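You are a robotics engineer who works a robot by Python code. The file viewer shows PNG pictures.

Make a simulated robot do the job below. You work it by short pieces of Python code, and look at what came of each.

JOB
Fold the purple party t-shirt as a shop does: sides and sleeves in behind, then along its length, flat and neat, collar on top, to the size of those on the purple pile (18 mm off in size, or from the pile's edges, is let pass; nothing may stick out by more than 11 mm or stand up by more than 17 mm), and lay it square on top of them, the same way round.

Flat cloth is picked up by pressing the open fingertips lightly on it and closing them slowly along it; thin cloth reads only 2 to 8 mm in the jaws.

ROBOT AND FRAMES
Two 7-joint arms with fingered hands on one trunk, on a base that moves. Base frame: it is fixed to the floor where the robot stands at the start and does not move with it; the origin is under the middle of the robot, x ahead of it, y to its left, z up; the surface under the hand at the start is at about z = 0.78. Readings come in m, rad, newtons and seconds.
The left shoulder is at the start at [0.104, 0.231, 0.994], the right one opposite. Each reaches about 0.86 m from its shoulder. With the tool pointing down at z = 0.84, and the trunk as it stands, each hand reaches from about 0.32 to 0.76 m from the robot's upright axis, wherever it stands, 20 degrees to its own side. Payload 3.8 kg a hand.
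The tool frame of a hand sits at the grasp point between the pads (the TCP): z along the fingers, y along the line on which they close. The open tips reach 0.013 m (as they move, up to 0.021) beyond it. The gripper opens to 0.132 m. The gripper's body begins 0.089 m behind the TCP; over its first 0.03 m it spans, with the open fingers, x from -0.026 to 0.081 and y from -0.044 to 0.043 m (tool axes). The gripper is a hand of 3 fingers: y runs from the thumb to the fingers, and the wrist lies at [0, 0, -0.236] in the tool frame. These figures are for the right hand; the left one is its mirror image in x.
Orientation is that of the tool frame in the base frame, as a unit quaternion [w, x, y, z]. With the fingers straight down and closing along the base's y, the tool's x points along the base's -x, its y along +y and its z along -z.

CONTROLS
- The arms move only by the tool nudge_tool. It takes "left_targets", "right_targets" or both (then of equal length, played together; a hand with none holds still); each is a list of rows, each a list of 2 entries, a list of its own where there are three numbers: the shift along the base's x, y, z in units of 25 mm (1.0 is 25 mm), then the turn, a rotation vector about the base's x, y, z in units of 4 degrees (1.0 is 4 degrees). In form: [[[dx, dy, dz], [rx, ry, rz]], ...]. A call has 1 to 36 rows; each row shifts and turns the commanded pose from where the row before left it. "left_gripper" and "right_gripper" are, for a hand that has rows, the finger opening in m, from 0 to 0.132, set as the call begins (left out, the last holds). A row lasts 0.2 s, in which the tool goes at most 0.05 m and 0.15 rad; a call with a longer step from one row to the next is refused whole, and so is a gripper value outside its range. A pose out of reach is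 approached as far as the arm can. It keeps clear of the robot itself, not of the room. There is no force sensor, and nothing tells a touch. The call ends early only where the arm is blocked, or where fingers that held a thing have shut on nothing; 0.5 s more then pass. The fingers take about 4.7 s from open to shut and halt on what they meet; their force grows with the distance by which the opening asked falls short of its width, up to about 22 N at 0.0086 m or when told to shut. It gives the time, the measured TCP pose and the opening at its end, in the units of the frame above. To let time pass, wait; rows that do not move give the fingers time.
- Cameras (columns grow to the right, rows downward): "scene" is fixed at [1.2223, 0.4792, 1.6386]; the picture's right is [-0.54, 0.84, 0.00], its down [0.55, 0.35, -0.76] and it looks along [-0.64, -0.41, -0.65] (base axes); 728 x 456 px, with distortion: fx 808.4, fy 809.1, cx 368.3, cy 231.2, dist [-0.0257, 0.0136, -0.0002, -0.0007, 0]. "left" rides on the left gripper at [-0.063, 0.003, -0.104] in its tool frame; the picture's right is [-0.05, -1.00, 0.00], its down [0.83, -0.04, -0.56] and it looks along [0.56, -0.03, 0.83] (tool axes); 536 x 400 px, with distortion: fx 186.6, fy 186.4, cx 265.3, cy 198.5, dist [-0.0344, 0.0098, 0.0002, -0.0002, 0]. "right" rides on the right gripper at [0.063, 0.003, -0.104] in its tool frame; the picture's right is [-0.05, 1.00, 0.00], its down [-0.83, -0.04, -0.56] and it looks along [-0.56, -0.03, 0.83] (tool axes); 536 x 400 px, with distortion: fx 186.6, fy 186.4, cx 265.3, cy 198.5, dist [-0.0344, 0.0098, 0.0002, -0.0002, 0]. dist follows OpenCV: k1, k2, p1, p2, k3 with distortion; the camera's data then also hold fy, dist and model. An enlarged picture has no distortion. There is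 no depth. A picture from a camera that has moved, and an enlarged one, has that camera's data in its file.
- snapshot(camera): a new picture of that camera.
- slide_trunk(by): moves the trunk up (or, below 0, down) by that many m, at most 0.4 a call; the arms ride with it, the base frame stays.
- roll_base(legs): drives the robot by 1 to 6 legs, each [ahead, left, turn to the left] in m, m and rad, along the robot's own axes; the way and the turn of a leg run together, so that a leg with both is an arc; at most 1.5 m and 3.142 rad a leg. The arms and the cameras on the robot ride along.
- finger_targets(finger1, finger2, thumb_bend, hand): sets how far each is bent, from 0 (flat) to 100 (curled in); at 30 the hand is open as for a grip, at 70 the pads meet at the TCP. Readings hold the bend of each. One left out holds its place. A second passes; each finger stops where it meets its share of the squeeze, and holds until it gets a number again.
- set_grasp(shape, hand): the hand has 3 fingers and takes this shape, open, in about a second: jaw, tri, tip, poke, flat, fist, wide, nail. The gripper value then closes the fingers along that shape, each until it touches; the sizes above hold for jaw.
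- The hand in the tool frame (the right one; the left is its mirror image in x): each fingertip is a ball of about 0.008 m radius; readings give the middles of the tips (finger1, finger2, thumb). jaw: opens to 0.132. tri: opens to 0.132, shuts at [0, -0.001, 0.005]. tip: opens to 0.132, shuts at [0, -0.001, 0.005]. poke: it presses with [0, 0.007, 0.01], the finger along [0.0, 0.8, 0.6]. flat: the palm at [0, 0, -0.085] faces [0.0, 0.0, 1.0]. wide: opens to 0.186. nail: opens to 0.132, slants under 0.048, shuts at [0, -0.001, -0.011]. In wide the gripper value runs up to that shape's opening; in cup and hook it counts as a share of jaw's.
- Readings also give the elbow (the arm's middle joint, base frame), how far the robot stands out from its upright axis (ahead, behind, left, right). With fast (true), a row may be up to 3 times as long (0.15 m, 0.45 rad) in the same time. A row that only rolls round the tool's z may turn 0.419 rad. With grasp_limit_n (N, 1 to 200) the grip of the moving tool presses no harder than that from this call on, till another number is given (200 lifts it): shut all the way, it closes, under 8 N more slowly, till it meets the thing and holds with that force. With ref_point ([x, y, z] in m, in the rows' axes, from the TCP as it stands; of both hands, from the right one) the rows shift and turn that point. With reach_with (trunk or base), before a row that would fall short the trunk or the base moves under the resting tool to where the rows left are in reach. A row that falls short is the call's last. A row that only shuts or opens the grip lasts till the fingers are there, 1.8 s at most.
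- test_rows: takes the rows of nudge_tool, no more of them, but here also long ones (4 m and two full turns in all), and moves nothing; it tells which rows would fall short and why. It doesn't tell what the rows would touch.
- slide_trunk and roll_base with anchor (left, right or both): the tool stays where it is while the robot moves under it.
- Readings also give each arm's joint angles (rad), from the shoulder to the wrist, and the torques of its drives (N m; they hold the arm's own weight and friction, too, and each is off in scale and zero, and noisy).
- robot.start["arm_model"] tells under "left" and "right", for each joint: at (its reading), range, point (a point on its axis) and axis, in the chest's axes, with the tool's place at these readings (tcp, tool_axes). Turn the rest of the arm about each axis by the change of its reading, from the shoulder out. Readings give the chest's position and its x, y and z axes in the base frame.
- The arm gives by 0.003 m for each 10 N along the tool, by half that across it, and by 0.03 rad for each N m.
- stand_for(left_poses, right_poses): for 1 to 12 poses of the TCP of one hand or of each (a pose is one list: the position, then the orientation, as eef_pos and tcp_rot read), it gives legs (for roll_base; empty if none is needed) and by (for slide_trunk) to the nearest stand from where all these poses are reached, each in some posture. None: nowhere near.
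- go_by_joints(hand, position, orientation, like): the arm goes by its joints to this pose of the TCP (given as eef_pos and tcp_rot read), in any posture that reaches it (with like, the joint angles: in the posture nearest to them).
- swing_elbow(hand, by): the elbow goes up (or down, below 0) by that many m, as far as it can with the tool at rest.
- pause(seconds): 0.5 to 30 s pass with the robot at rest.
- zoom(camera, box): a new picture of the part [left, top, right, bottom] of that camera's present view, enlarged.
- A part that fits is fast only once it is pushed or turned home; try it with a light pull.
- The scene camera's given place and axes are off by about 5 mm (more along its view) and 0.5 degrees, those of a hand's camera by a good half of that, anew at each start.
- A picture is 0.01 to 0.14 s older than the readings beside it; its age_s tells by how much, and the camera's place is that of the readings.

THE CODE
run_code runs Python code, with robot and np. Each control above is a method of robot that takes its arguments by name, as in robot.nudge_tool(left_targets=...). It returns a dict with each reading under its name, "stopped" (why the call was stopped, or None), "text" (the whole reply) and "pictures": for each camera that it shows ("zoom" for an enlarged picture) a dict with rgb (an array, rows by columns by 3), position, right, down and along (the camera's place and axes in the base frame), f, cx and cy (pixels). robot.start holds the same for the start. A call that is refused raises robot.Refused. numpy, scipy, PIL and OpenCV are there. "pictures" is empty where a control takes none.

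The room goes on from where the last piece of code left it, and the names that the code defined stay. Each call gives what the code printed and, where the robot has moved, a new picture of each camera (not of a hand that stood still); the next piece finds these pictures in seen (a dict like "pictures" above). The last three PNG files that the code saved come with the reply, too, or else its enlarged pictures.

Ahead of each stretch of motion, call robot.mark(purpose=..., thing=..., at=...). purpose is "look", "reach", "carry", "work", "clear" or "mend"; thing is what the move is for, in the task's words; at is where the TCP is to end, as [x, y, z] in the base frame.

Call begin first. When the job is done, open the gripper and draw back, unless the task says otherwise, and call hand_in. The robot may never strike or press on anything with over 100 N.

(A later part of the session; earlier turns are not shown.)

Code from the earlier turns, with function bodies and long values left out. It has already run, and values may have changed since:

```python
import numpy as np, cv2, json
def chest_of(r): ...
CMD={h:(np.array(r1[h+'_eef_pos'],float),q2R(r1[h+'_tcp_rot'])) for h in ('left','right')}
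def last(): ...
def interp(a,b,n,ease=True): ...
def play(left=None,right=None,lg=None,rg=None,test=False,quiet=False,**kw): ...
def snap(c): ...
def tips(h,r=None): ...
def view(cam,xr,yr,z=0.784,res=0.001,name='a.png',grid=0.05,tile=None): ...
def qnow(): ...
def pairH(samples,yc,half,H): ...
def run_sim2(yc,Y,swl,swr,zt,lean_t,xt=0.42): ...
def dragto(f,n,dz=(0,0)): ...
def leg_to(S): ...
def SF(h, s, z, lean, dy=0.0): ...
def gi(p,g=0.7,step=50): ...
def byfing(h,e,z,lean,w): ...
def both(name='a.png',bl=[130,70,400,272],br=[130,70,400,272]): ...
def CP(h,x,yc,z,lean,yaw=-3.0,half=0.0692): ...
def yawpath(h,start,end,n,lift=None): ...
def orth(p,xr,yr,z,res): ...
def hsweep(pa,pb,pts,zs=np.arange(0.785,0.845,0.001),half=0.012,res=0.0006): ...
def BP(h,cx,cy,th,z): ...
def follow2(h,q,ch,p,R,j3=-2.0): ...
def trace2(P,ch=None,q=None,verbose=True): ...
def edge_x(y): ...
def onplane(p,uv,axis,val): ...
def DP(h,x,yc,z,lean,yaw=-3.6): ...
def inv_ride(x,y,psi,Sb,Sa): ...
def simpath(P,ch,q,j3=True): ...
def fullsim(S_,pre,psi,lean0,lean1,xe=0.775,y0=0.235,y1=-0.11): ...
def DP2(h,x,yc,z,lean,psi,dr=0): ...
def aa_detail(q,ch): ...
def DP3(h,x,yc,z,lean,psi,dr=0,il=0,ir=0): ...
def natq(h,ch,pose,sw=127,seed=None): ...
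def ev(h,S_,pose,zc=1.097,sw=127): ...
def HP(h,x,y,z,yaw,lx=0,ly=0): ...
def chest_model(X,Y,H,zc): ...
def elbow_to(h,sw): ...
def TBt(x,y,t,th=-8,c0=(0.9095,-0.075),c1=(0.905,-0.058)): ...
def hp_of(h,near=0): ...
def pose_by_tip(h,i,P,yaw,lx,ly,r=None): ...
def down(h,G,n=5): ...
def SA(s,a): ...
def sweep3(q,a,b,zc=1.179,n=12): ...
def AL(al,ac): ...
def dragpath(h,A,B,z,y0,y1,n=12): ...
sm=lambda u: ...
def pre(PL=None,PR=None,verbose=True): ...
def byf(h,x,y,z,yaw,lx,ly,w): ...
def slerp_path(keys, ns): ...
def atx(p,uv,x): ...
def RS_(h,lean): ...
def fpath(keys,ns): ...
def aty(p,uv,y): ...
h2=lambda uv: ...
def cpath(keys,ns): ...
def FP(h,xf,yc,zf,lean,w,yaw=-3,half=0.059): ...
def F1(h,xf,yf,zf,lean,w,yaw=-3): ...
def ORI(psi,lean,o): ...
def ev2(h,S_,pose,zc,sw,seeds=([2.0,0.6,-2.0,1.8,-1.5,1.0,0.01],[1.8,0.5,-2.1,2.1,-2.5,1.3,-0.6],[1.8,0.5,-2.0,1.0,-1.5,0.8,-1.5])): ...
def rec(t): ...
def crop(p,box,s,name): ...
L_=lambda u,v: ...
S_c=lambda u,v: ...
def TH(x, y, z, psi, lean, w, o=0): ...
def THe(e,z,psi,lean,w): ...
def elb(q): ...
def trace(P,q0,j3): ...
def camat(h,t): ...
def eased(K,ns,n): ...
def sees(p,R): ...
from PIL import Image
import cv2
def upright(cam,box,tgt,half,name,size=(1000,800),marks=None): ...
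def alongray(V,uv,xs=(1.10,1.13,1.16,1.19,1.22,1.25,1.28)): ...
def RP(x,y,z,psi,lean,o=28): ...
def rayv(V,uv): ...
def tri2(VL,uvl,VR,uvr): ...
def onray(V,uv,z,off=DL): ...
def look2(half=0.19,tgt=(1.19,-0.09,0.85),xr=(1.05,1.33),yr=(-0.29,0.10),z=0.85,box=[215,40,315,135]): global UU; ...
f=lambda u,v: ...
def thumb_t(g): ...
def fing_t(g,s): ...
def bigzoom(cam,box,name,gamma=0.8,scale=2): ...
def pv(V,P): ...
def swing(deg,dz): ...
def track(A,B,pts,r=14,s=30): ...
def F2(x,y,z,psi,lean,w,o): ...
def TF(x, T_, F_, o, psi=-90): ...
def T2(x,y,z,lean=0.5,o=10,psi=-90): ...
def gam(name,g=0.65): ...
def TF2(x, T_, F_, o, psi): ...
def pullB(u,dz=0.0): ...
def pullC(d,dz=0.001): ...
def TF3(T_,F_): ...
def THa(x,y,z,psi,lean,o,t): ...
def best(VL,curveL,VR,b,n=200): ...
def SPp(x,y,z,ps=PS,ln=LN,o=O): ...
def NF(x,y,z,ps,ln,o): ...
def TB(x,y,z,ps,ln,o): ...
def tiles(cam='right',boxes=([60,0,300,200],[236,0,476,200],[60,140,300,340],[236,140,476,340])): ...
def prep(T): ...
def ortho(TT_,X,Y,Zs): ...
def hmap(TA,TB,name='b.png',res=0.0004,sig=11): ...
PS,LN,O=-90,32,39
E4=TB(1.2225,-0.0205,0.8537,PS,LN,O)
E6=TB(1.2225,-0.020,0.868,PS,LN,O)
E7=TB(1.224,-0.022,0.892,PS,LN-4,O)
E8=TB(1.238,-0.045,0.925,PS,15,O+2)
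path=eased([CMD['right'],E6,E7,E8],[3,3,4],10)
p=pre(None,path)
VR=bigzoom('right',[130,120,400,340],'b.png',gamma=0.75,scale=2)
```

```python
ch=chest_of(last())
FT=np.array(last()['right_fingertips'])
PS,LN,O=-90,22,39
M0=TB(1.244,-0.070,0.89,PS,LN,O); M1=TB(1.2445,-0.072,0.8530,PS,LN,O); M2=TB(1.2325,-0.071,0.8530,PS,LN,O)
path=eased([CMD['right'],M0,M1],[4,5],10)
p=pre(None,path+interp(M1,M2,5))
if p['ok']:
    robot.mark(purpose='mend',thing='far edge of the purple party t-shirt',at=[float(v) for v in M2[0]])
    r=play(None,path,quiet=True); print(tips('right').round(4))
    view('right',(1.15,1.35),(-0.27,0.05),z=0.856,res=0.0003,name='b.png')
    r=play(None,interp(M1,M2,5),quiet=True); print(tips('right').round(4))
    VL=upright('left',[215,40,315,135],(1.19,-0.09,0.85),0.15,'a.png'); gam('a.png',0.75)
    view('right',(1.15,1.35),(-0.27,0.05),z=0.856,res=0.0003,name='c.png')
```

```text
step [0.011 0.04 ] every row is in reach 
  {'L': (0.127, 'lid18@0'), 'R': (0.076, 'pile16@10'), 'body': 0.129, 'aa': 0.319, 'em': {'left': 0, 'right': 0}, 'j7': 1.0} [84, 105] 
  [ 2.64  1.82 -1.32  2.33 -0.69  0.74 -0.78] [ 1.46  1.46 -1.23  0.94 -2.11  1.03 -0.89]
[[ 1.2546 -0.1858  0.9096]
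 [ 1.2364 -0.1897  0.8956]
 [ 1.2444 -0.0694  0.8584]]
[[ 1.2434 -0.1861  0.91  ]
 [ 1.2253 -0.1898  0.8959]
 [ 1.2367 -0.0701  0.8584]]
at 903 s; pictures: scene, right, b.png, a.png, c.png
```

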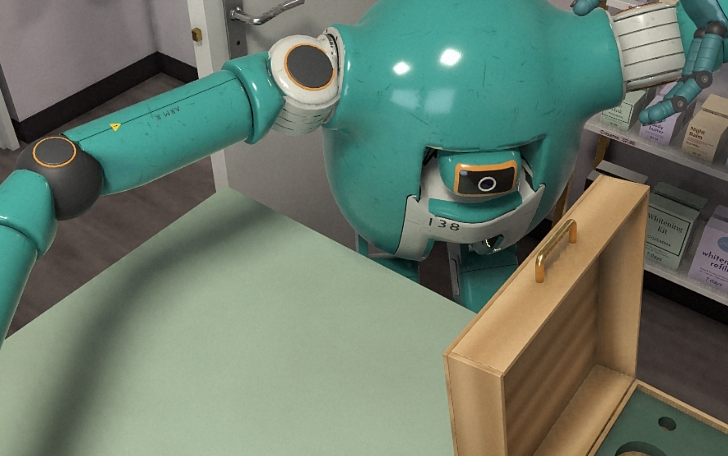

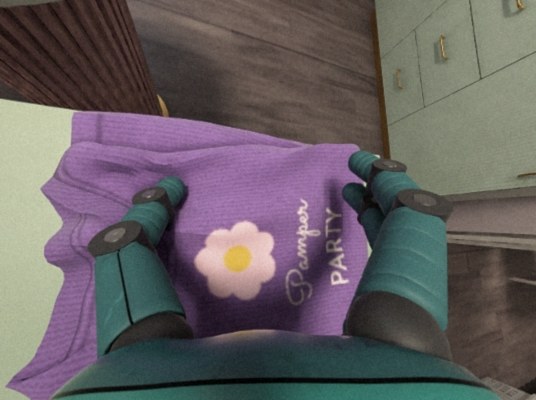

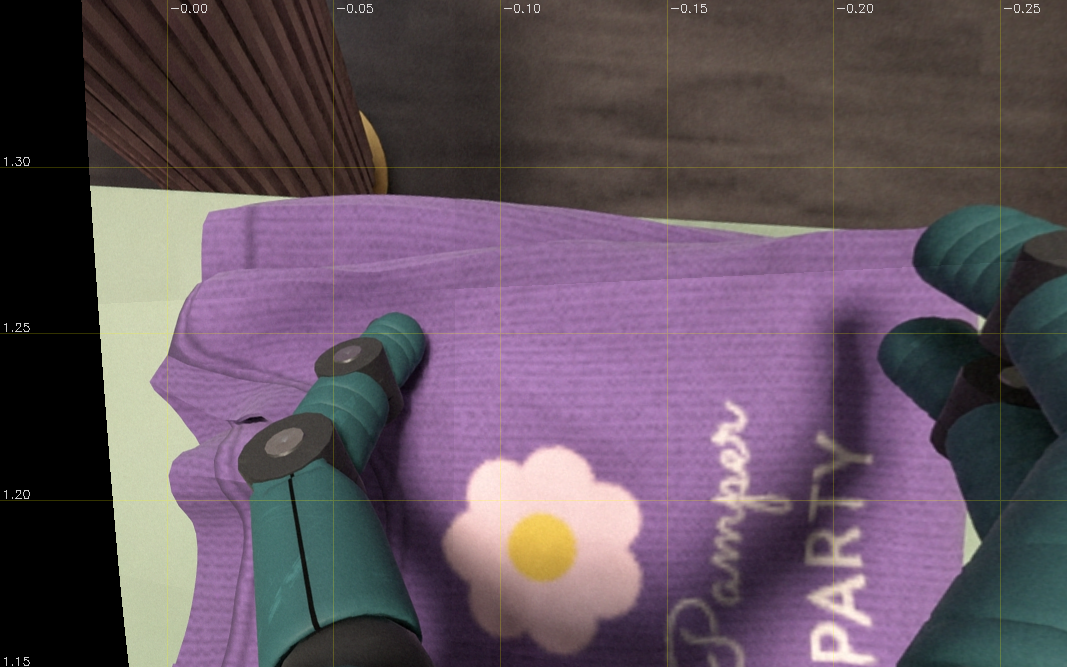

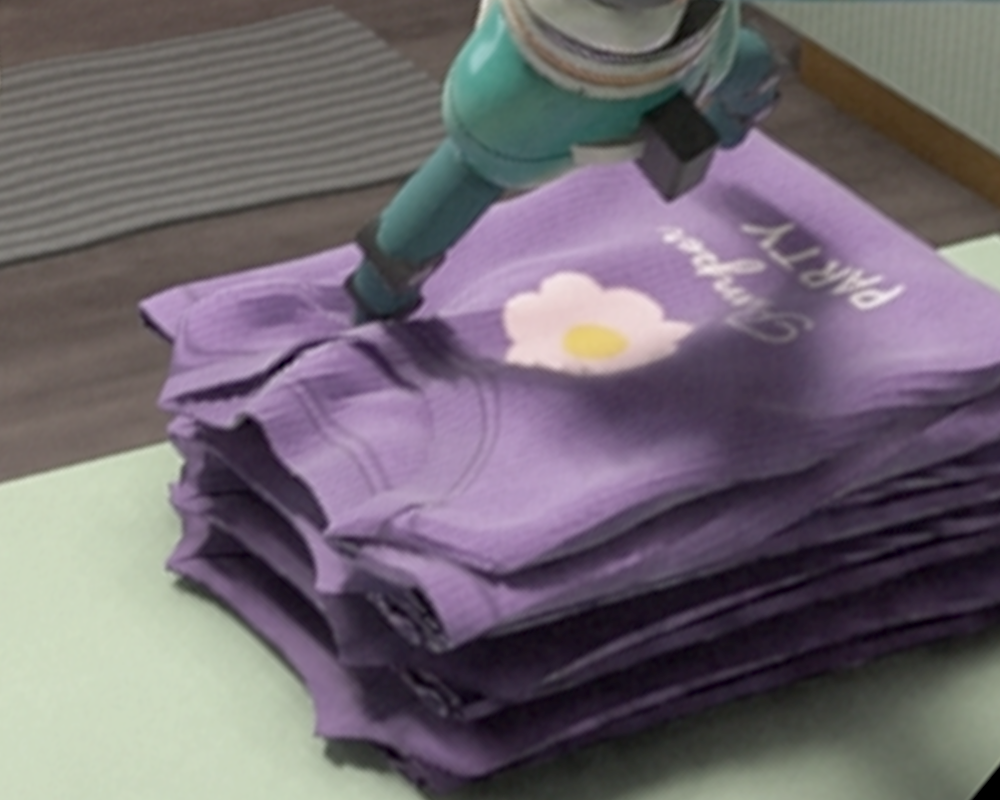

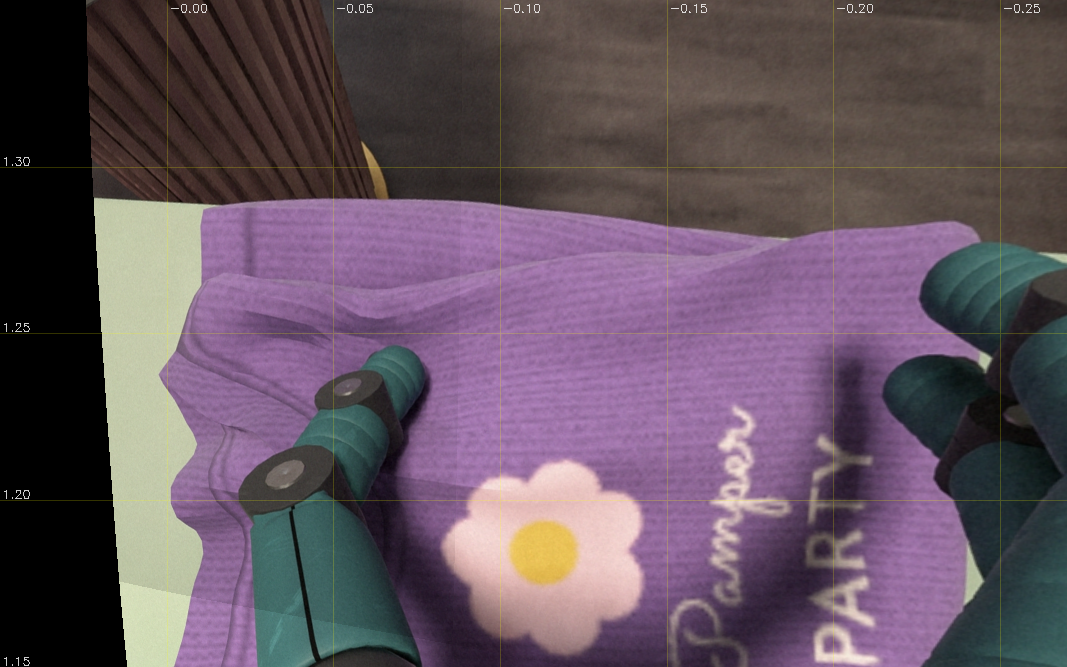

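```python
ch=chest_of(last())
P0=CMD['right']
PS,LN,O=-90,20,48
Q0=TB(1.236,-0.070,0.884,PS,21,41); Q1=TB(1.278,-0.062,0.884,PS,LN,O); Q2=TB(1.281,-0.060,0.8548,PS,LN,O); Q3=TB(1.266,-0.059,0.8548,PS,LN,O)
path=eased([P0,Q0,Q1,Q2],[4,4,4.5],15)
p=pre(None,path+interp(Q2,Q3,6))
if p['ok']:
    robot.mark(purpose='mend',thing='far hem flap of the purple party t-shirt',at=[float(v) for v in Q3[0]])
    r=play(None,path,quiet=True); print(tips('right').round(4))
    view('right',(1.15,1.35),(-0.27,0.05),z=0.856,res=0.0003,name='b.png')
    r=play(None,interp(Q2,Q3,6),quiet=True); print(tips('right').round(4))
    VL=upright('left',[215,40,315,135],(1.19,-0.09,0.85),0.15,'a.png'); gam('a.png',0.75)
    view('right',(1.15,1.35),(-0.27,0.05),z=0.856,res=0.0003,name='c.png')
```

```text
step [0.019 0.04 ] every row is in reach 
  {'L': (0.127, 'lid18@0'), 'R': (0.066, 'pile16@14'), 'body': 0.129, 'aa': 0.319, 'em': {'left': 0, 'right': 0}, 'j7': 0.95} [84, 105] 
  [ 2.64  1.82 -1.32  2.33 -0.69  0.74 -0.78] [ 1.43  1.41 -1.22  0.86 -2.21  0.84 -0.82]
[[ 1.2901 -0.1752  0.9058]
 [ 1.2744 -0.1798  0.8894]
 [ 1.283  -0.0585  0.854 ]]
[[ 1.2756 -0.1746  0.9052]
 [ 1.2599 -0.1791  0.8888]
 [ 1.2689 -0.0578  0.8538]]
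at 911 s; pictures: scene, right, b.png, a.png, c.png
```

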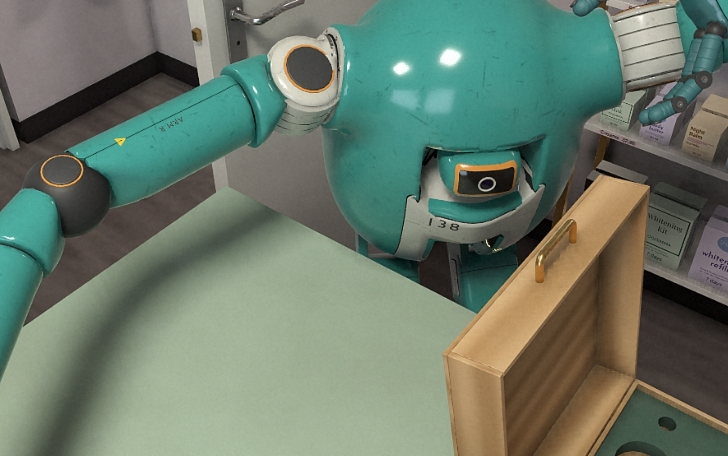

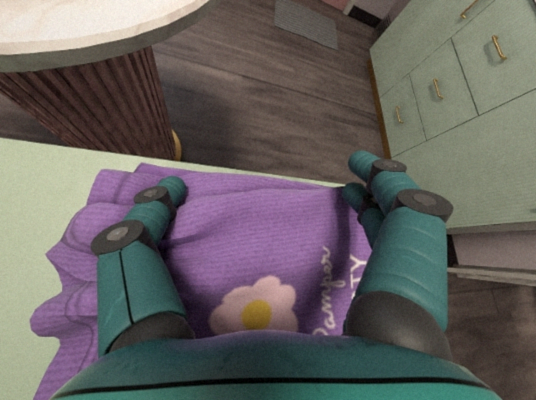

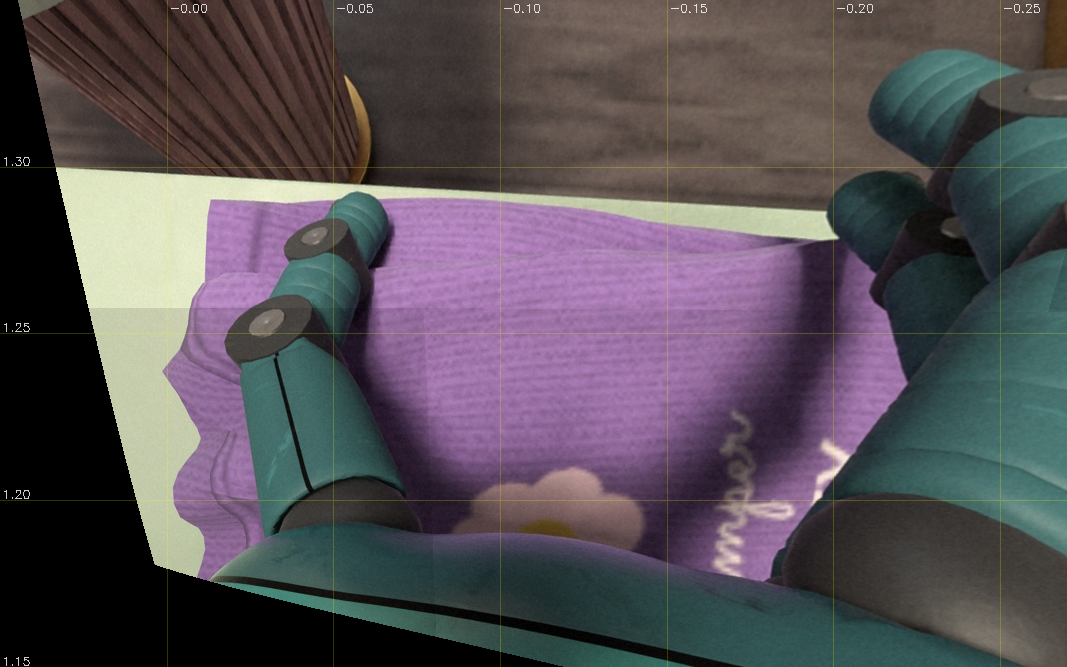

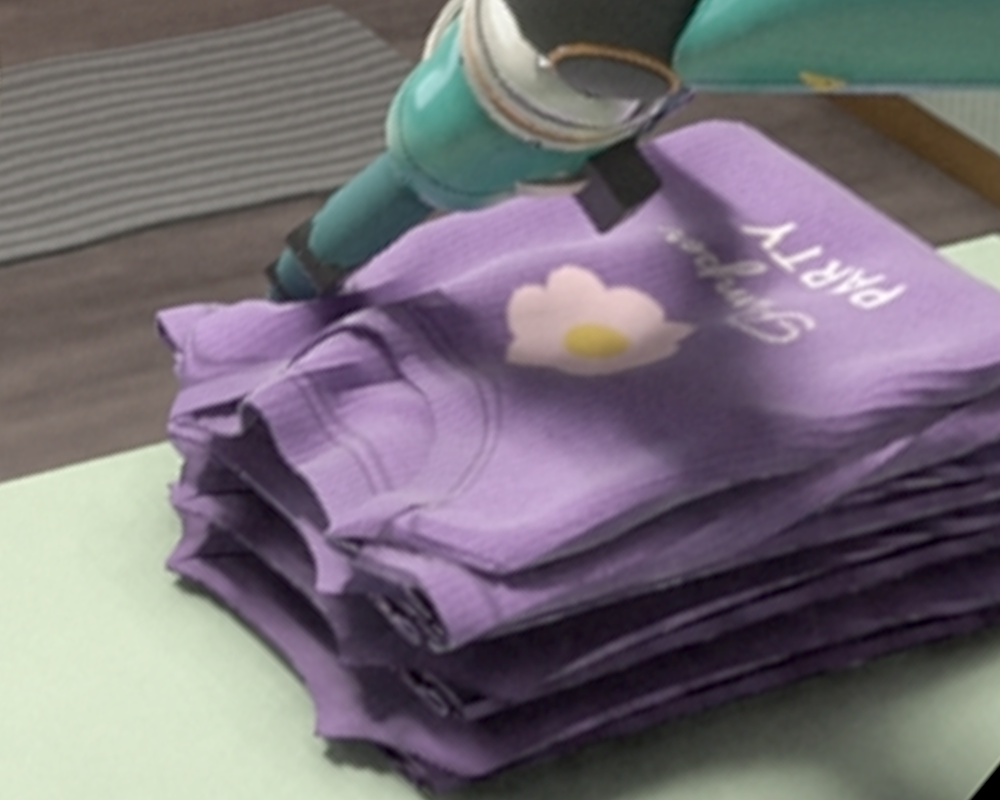

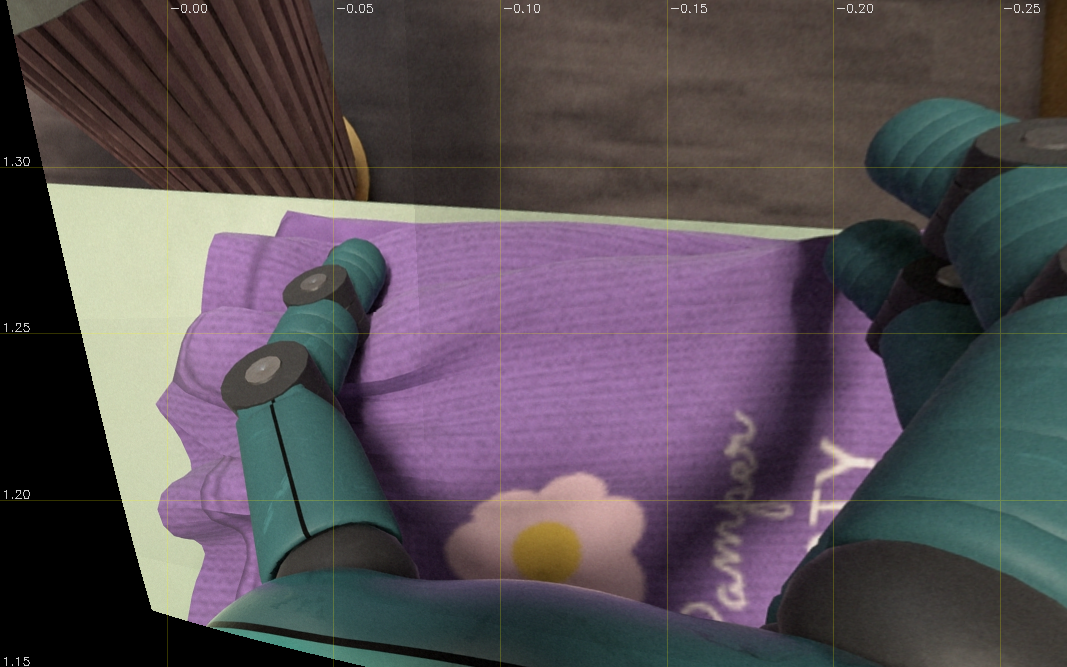

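```python
L=last()
print({k:L[k] for k in L if k in('right_eef_pos','right_tcp_rot','right_fingertips','right_gripper','time')})
print([k for k in L])
```

```text
{'right_eef_pos': [1.2644, -0.1164, 0.8786], 'right_tcp_rot': [0.158, 0.899, 0.067, 0.403], 'right_fingertips': [[0.0118, 0.0637, 0.0051], [-0.0114, 0.0625, 0.0047], [0.0001, -0.0636, 0.0054]]}
['stopped', 'text', 't', 'left_eef_pos', 'left_tcp_rot', 'left_opening', 'left_shape', 'left_bend', 'left_fingertips', 'left_joint angles', 'left_joint torques', 'left_elbow', 'right_eef_pos', 'right_tcp_rot', 'right_opening', 'right_shape', 'right_bend', 'right_fingertips', 'right_joint angles', 'right_joint torques', 'right_elbow', "right joints allow a turn about the tool's z of", 'trunk travel left (down, up)', 'robot x, y, heading', 'stands out', 'chest position', 'chest axes', 'pictures']
at 911 s; pictures: none, as the robot has not moved
```

```python
print(tips('right').round(4))
V=view('right',(1.05,1.33),(-0.29,0.10),z=0.858,res=0.0004,name='c.png')
VL=upright('left',[215,40,315,135],(1.19,-0.11,0.85),0.17,'a.png')
b=snap('right'); Image.fromarray(cv2.resize(b['rgb'],None,fx=2,fy=2,interpolation=cv2.INTER_CUBIC)).save('b.png')
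```

```text
[[ 1.2756 -0.1746  0.9052]
 [ 1.2599 -0.1791  0.8888]
 [ 1.2689 -0.0578  0.8538]]
at 911 s; pictures: c.png, a.png, b.png
```

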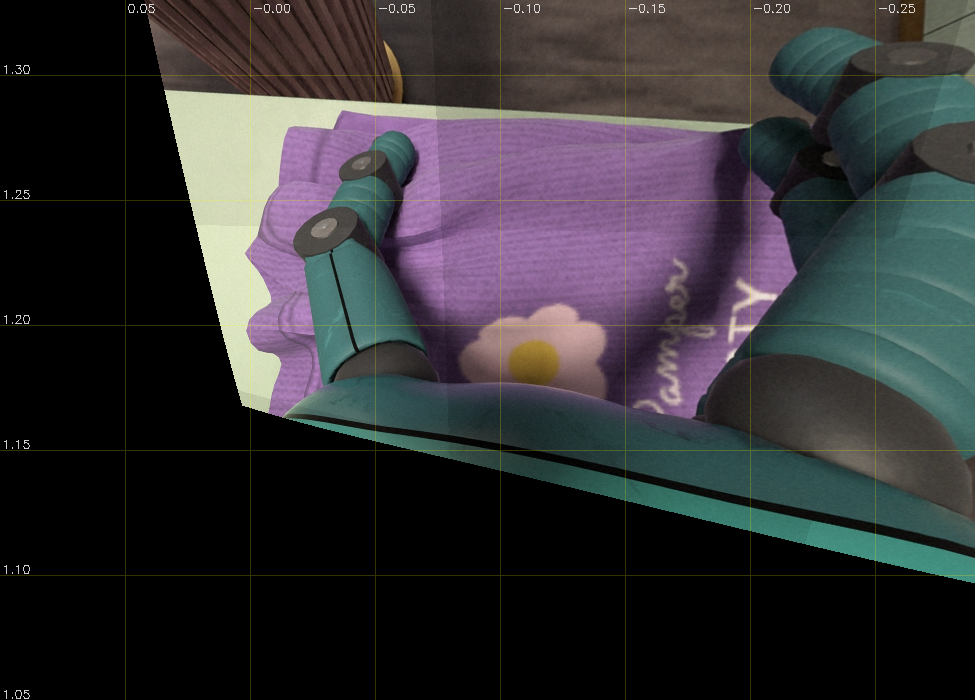

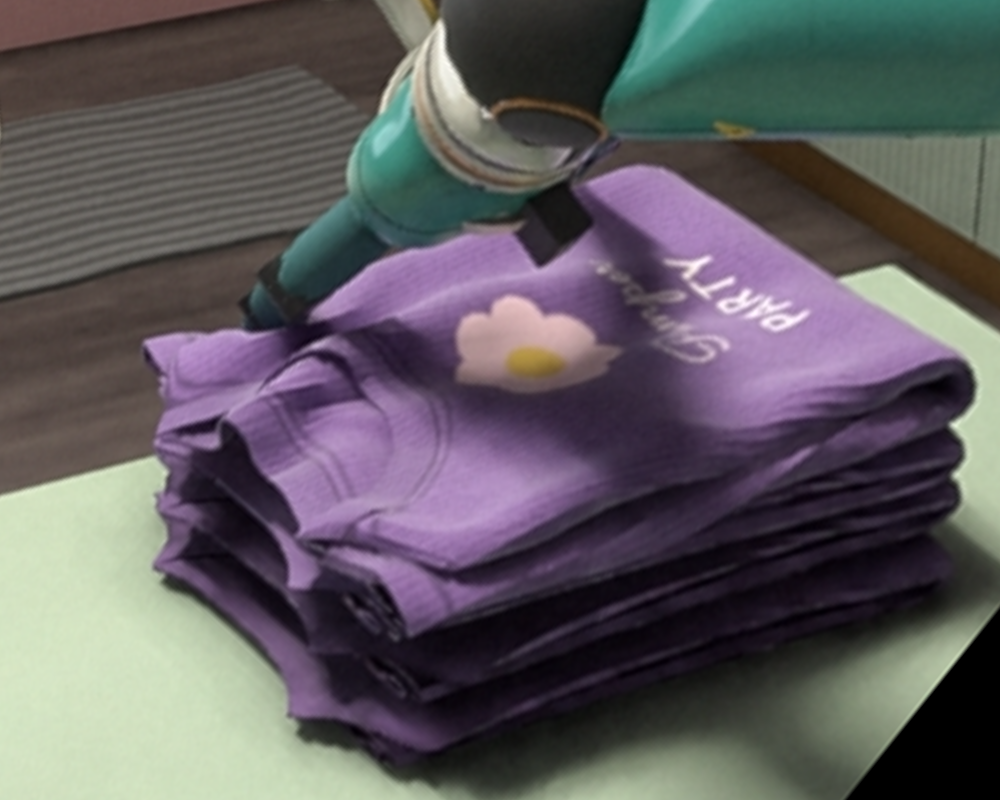

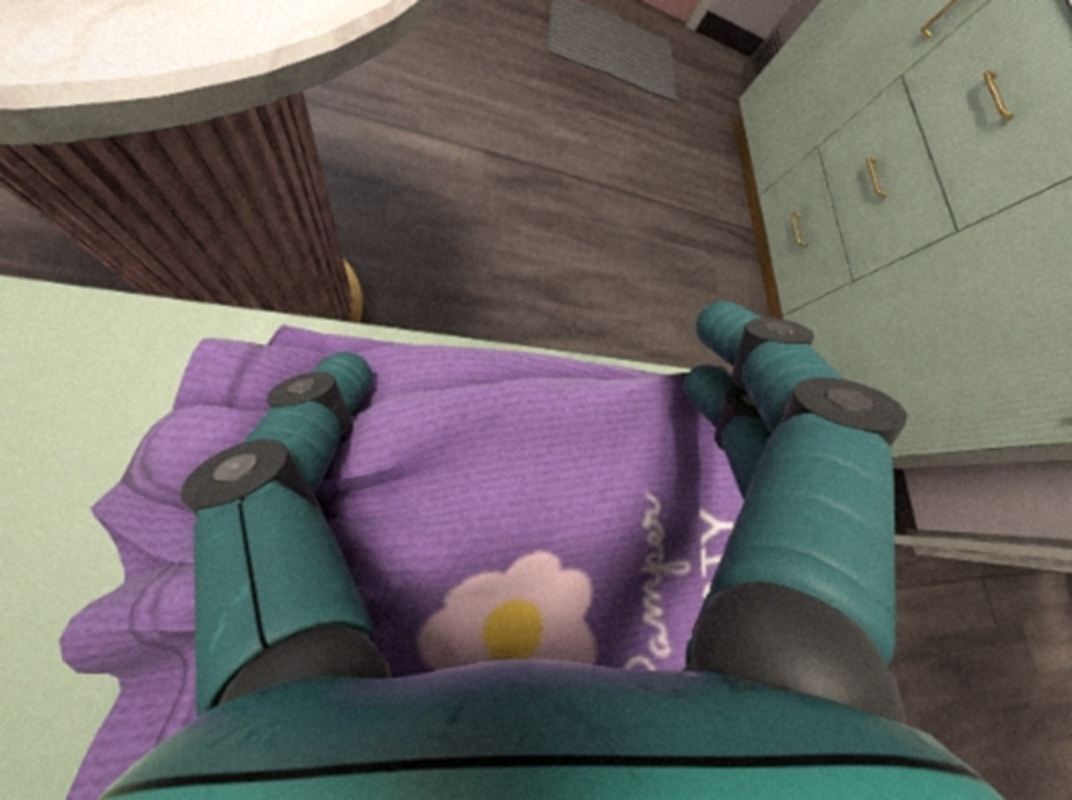

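```python
ch=chest_of(last()); FT=np.array(last()['right_fingertips'])
Q4=TB(1.257,-0.0595,0.8552,-90,20,48)
print(CMD['right'][0],Q4[0])
P=interp(CMD['right'],Q4,4)
ok=pre(None,P)
if ok['ok']:
    robot.mark(purpose='mend',thing='purple party t-shirt, far edge of the lower half',at=[float(v) for v in Q4[0]])
    r=play(right=P,quiet=True)
    print(tips('right').round(4))
V=view('right',(1.15,1.33),(-0.29,0.10),z=0.858,res=0.0004,name='c.png')
VL=upright('left',[215,40,315,135],(1.19,-0.11,0.85),0.17,'a.png')
```

```text
[ 1.26317605 -0.11780083  0.87890763] [ 1.2529201  -0.11805404  0.88027804]
step [0.003 0.   ] every row is in reach 
  {'L': (0.127, 'lid18@0'), 'R': (0.066, 'pile16@0'), 'body': 0.129, 'aa': 0.32, 'em': {'left': 0, 'right': 0}, 'j7': 0.81} [84, 106] 
  [ 2.64  1.82 -1.32  2.33 -0.69  0.74 -0.78] [ 1.41  1.46 -1.21  0.96 -2.24  0.87 -0.76]
[[ 1.2647 -0.1754  0.9058]
 [ 1.2489 -0.1799  0.8893]
 [ 1.257  -0.0576  0.854 ]]
at 912 s; pictures: scene, right, c.png, a.png
```

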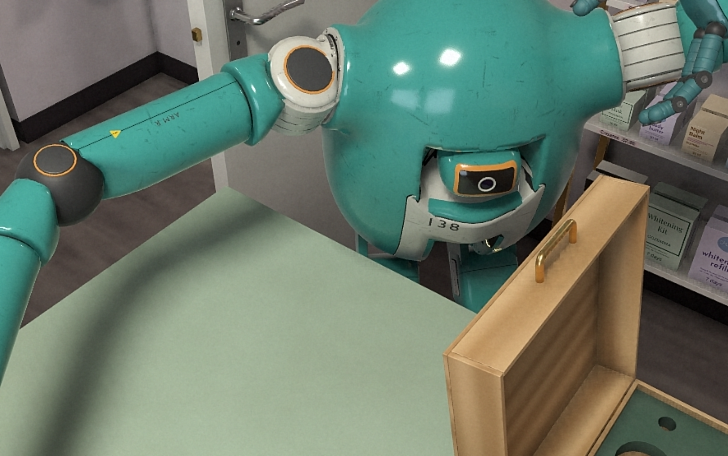

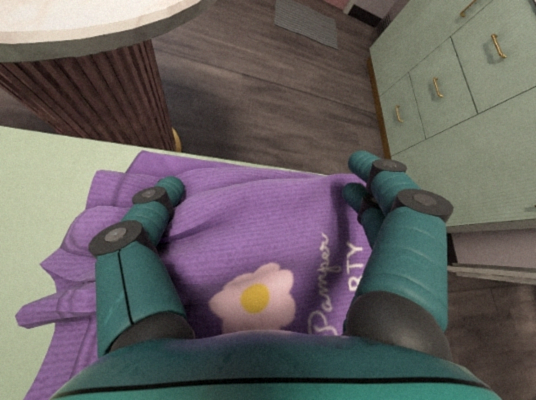

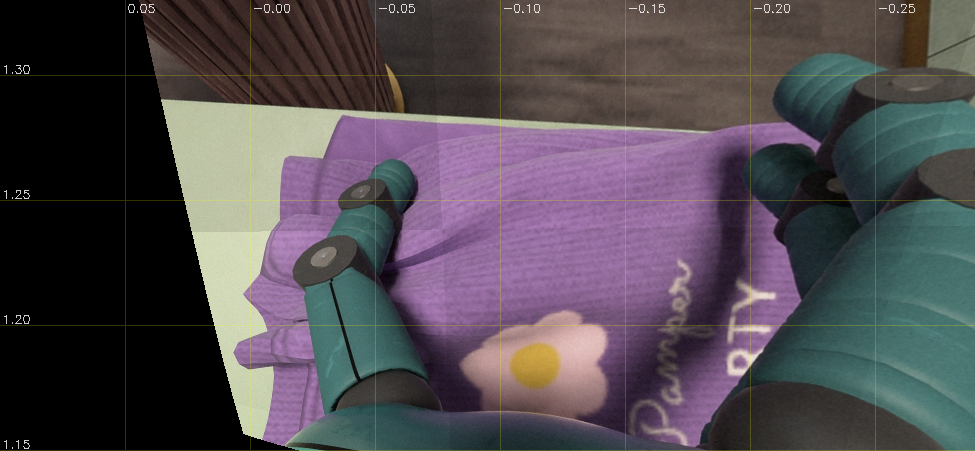

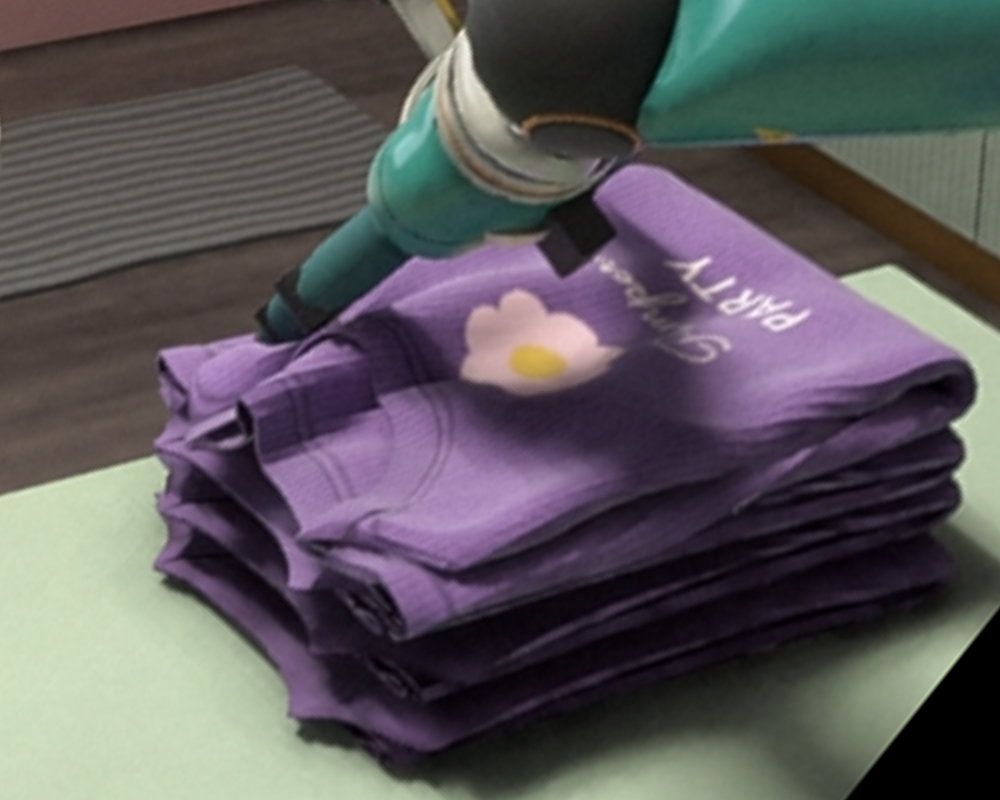

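```python
ch=chest_of(last())
A=TB(1.2575,-0.0595,0.872,-90,20,48)
B=TB(1.250,-0.050,0.915,-80,20,42)
P=eased([CMD['right'],A,B],[1,1.5],8)
ok=pre(None,P)
if ok['ok']:
    robot.mark(purpose='mend',thing='purple party t-shirt, far edge of the lower half',at=[float(v) for v in B[0]])
    r=play(right=P,quiet=True)
    print(tips('right').round(4))
V=view('right',(1.05,1.33),(-0.29,0.10),z=0.858,res=0.0004,name='c.png')
VL=upright('left',[215,40,315,135],(1.19,-0.11,0.85),0.17,'a.png')
```

```text
step [0.013 0.054] every row is in reach 
  {'L': (0.127, 'lid18@0'), 'R': (0.068, 'pile16@0'), 'body': 0.129, 'aa': 0.319, 'em': {'left': 0, 'right': 0}, 'j7': 1.19} [84, 99] 
  [ 2.64  1.82 -1.32  2.33 -0.69  0.74 -0.78] [ 1.53  1.49 -1.16  0.88 -2.01  0.93 -1.19]
[[ 1.2791 -0.1621  0.9657]
 [ 1.2626 -0.1691  0.9508]
 [ 1.2495 -0.0474  0.9153]]
at 914 s; pictures: scene, right, c.png, a.png
```

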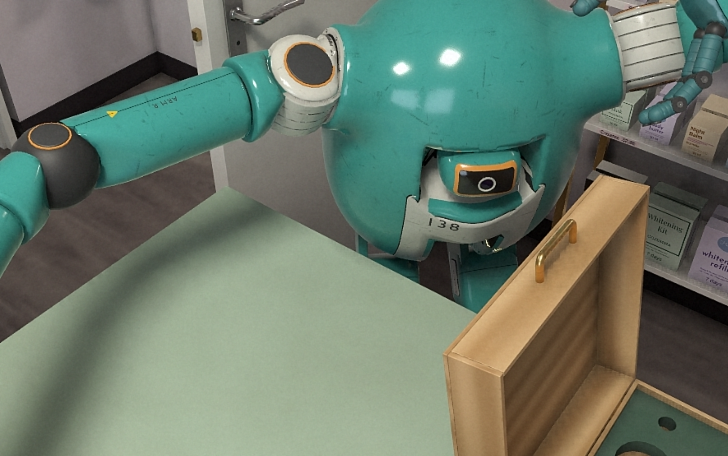

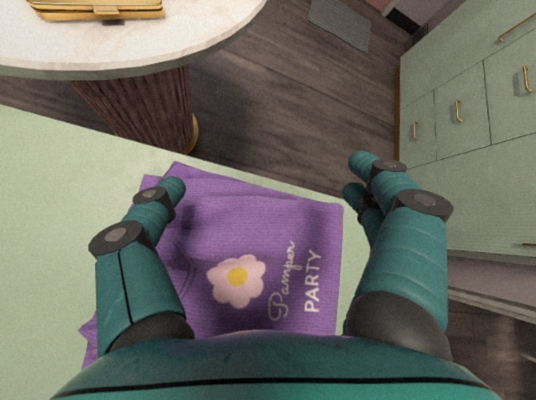

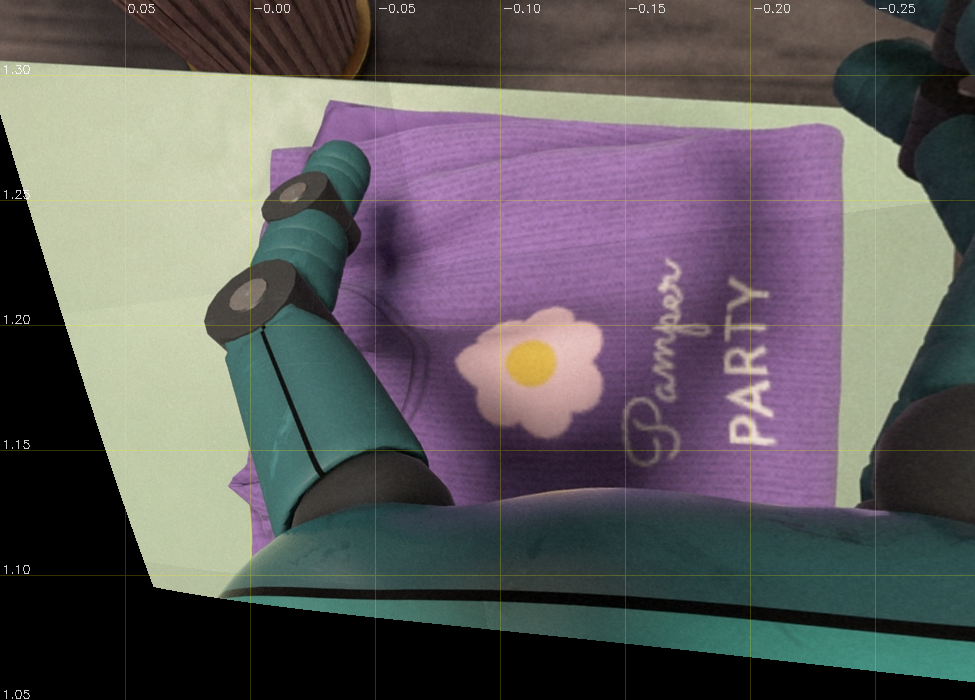

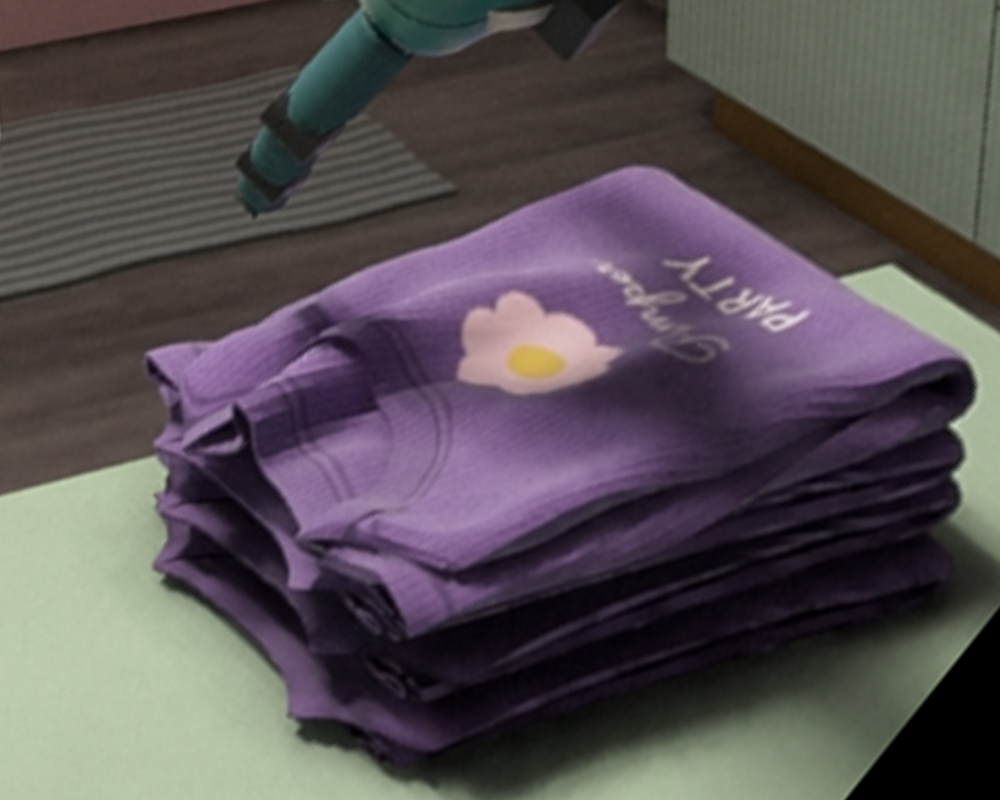

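```python
ch=chest_of(last())
t36=np.array([0,-0.0265,0.0045])
H=THa(1.190,-0.030,0.925,-33,25,24,t36)
P=interp(CMD['right'],H,12)
ok=pre(None,P)
if ok['ok']:
    robot.mark(purpose='mend',thing='purple party t-shirt, far collar band',at=[float(v) for v in H[0]])
    r=play(right=P,rg=0.036,quiet=True)
    print(tips('right').round(4), last()['right_opening'])
V=view('right',(1.05,1.33),(-0.20,0.10),z=0.865,res=0.0004,name='c.png')
VL=upright('left',[215,40,315,135],(1.19,-0.11,0.85),0.17,'a.png')
```

```text
step [0.008 0.079] every row is in reach 
  {'L': (0.127, 'lid18@0'), 'R': (0.135, 'pile16@0'), 'body': 0.129, 'aa': 0.319, 'em': {'left': 0, 'right': 0}, 'j7': 2.07} [84, 96] 
  [ 2.64  1.82 -1.32  2.33 -0.69  0.74 -0.78] [ 1.53  1.55 -1.09  0.97 -1.64  1.02 -2.07]
[[ 1.2351 -0.0436  0.9511]
 [ 1.2267 -0.0643  0.9419]
 [ 1.1902 -0.0284  0.9249]] 0.037
at 917 s; pictures: scene, right, c.png, a.png
```

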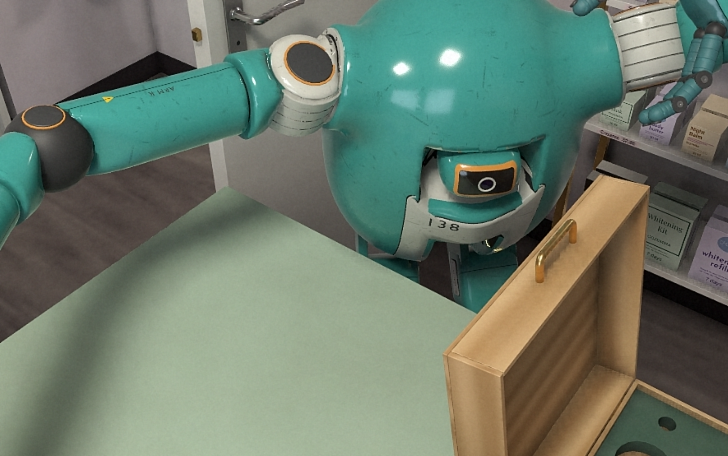

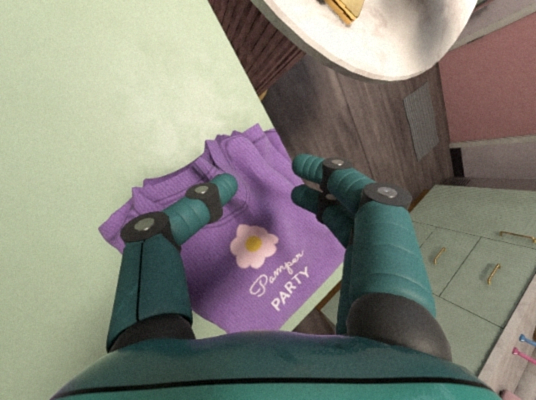

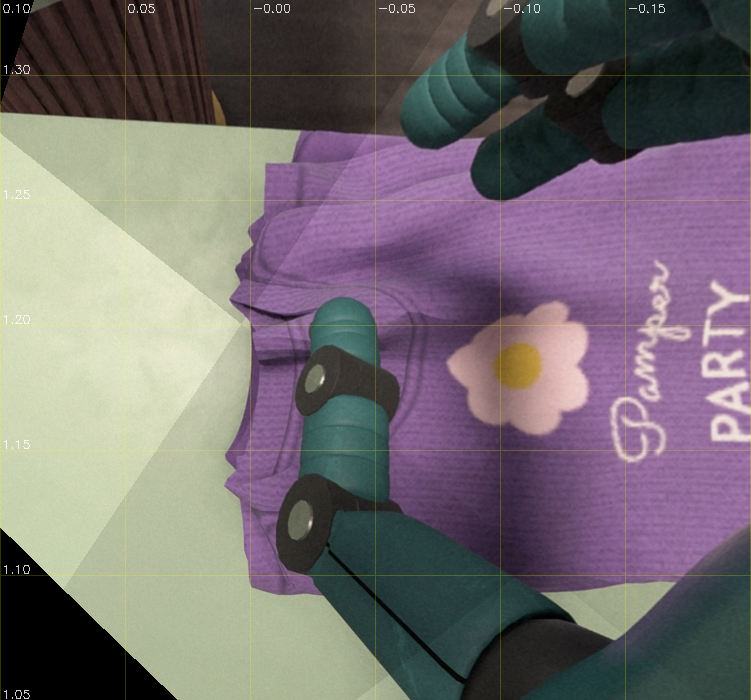

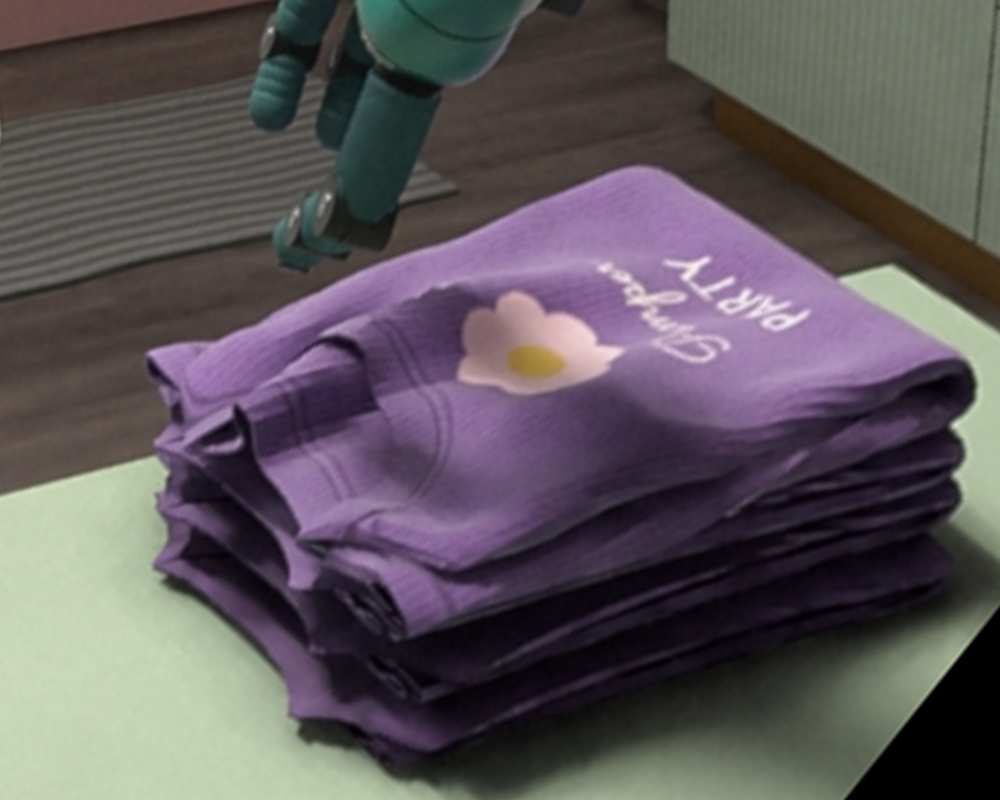

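```python
VR=bigzoom('right',[170,110,290,230],'b.png',gamma=0.7,scale=2)
print(VR['rgb'].shape)
VL=upright('left',[225,65,270,110],(1.20,-0.02,0.865),0.07,'a.png')
Image.fromarray((255*(VL['rgb']/255.)**0.7).astype('uint8')).save('a.png')
```

```text
(792, 1072, 3)
at 917 s; pictures: b.png, a.png
```

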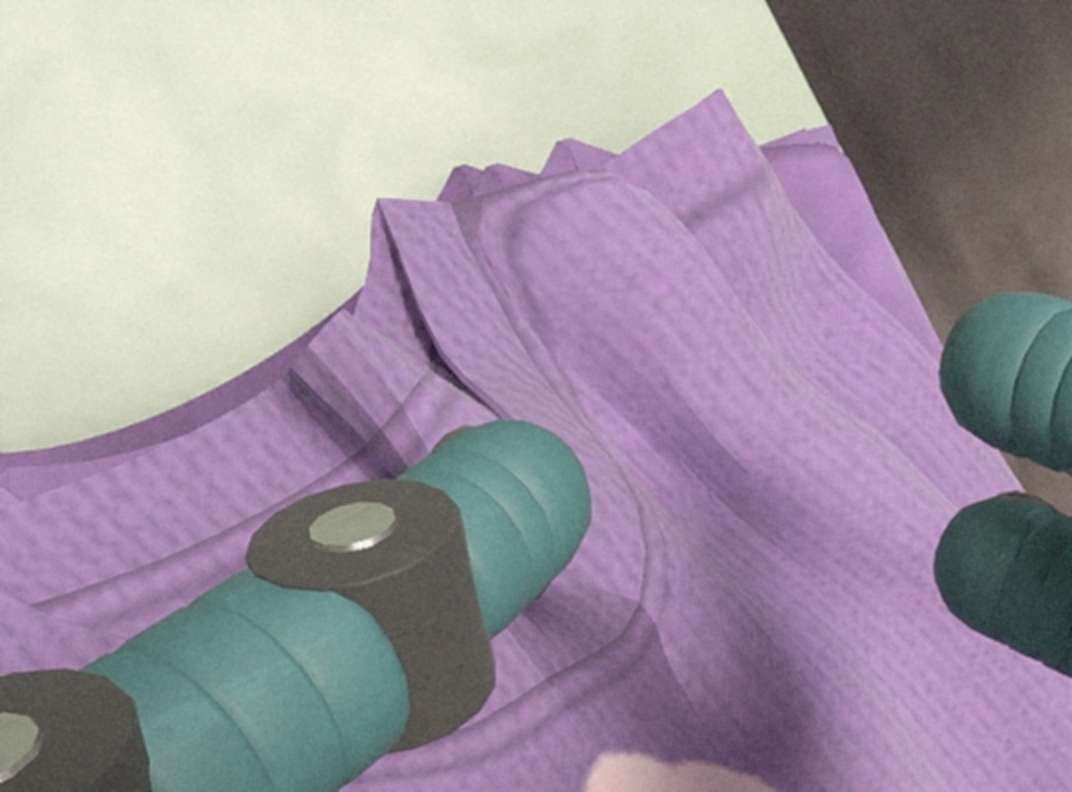

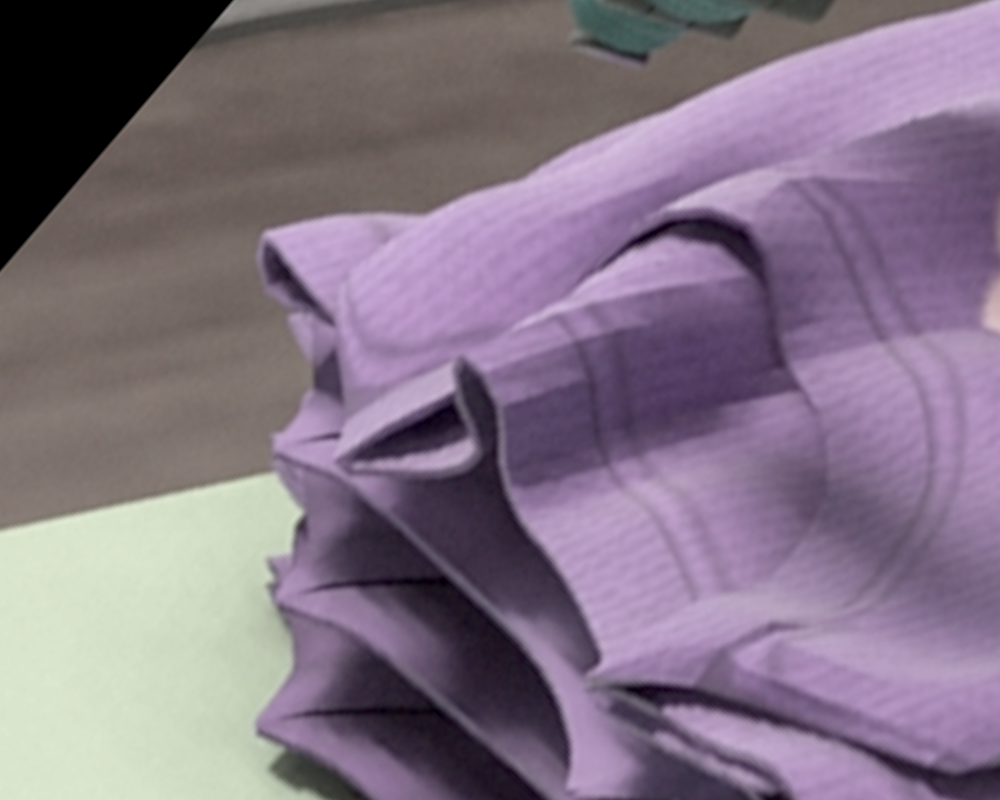

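```python
for n,a,b in [('tip',(338,462),(378,200)),('ruck top far',(462,358),(345,312)),('ruck near',(500,405),(295,370)),('hem corner',(265,235),(720,92)),('shoulder',(350,272),(615,175)),('band seam',(795,182),(640,600))]:
    print(n,tri2(VL,a,VR,b))
for n,uv in [('band in1',(410,280)),('band in2',(440,355)),('band in3',(500,415)),('band out1',(445,203)),('band out2',(520,340)),('sh',(560,230)),('sh2',(640,330))]:
    print(n,[onray(VR,uv,z,0) for z in (0.86,0.87,0.88)])
print(tips('right').round(4), np.array(last()['right_fingertips']))
```

```text
tip (array([1.214, 0.011, 0.849]), 0.0021)
ruck top far (array([1.197, 0.   , 0.872]), 0.0019)
ruck near (array([ 1.187, -0.001,  0.869]), 0.0027)
hem corner (array([ 1.27 , -0.005,  0.856]), 0.0021)
shoulder (array([ 1.244, -0.006,  0.862]), 0.0018)
band seam (array([ 1.203, -0.056,  0.884]), 0.001)
band in1 [array([ 1.208, -0.003,  0.86 ]), array([ 1.206, -0.003,  0.87 ]), array([ 1.205, -0.003,  0.88 ])]
band in2 [array([ 1.205, -0.014,  0.86 ]), array([ 1.203, -0.013,  0.87 ]), array([ 1.202, -0.013,  0.88 ])]
band in3 [array([ 1.207, -0.026,  0.86 ]), array([ 1.205, -0.025,  0.87 ]), array([ 1.203, -0.024,  0.88 ])]
band out1 [array([1.219, 0.003, 0.86 ]), array([1.217, 0.003, 0.87 ]), array([1.215, 0.002, 0.88 ])]
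band out2 [array([ 1.216, -0.019,  0.86 ]), array([ 1.214, -0.018,  0.87 ]), array([ 1.212, -0.017,  0.88 ])]
sh [array([ 1.232, -0.01 ,  0.86 ]), array([ 1.229, -0.009,  0.87 ]), array([ 1.226, -0.009,  0.88 ])]
sh2 [array([ 1.233, -0.029,  0.86 ]), array([ 1.23 , -0.028,  0.87 ]), array([ 1.227, -0.026,  0.88 ])]
[[ 1.2351 -0.0436  0.9511]
 [ 1.2267 -0.0643  0.9419]
 [ 1.1902 -0.0284  0.9249]] [[ 0.0124  0.026   0.0045]
 [-0.0118  0.026   0.0048]
 [-0.0001 -0.0267  0.0036]]
at 917 s; pictures: none, as the robot has not moved
```

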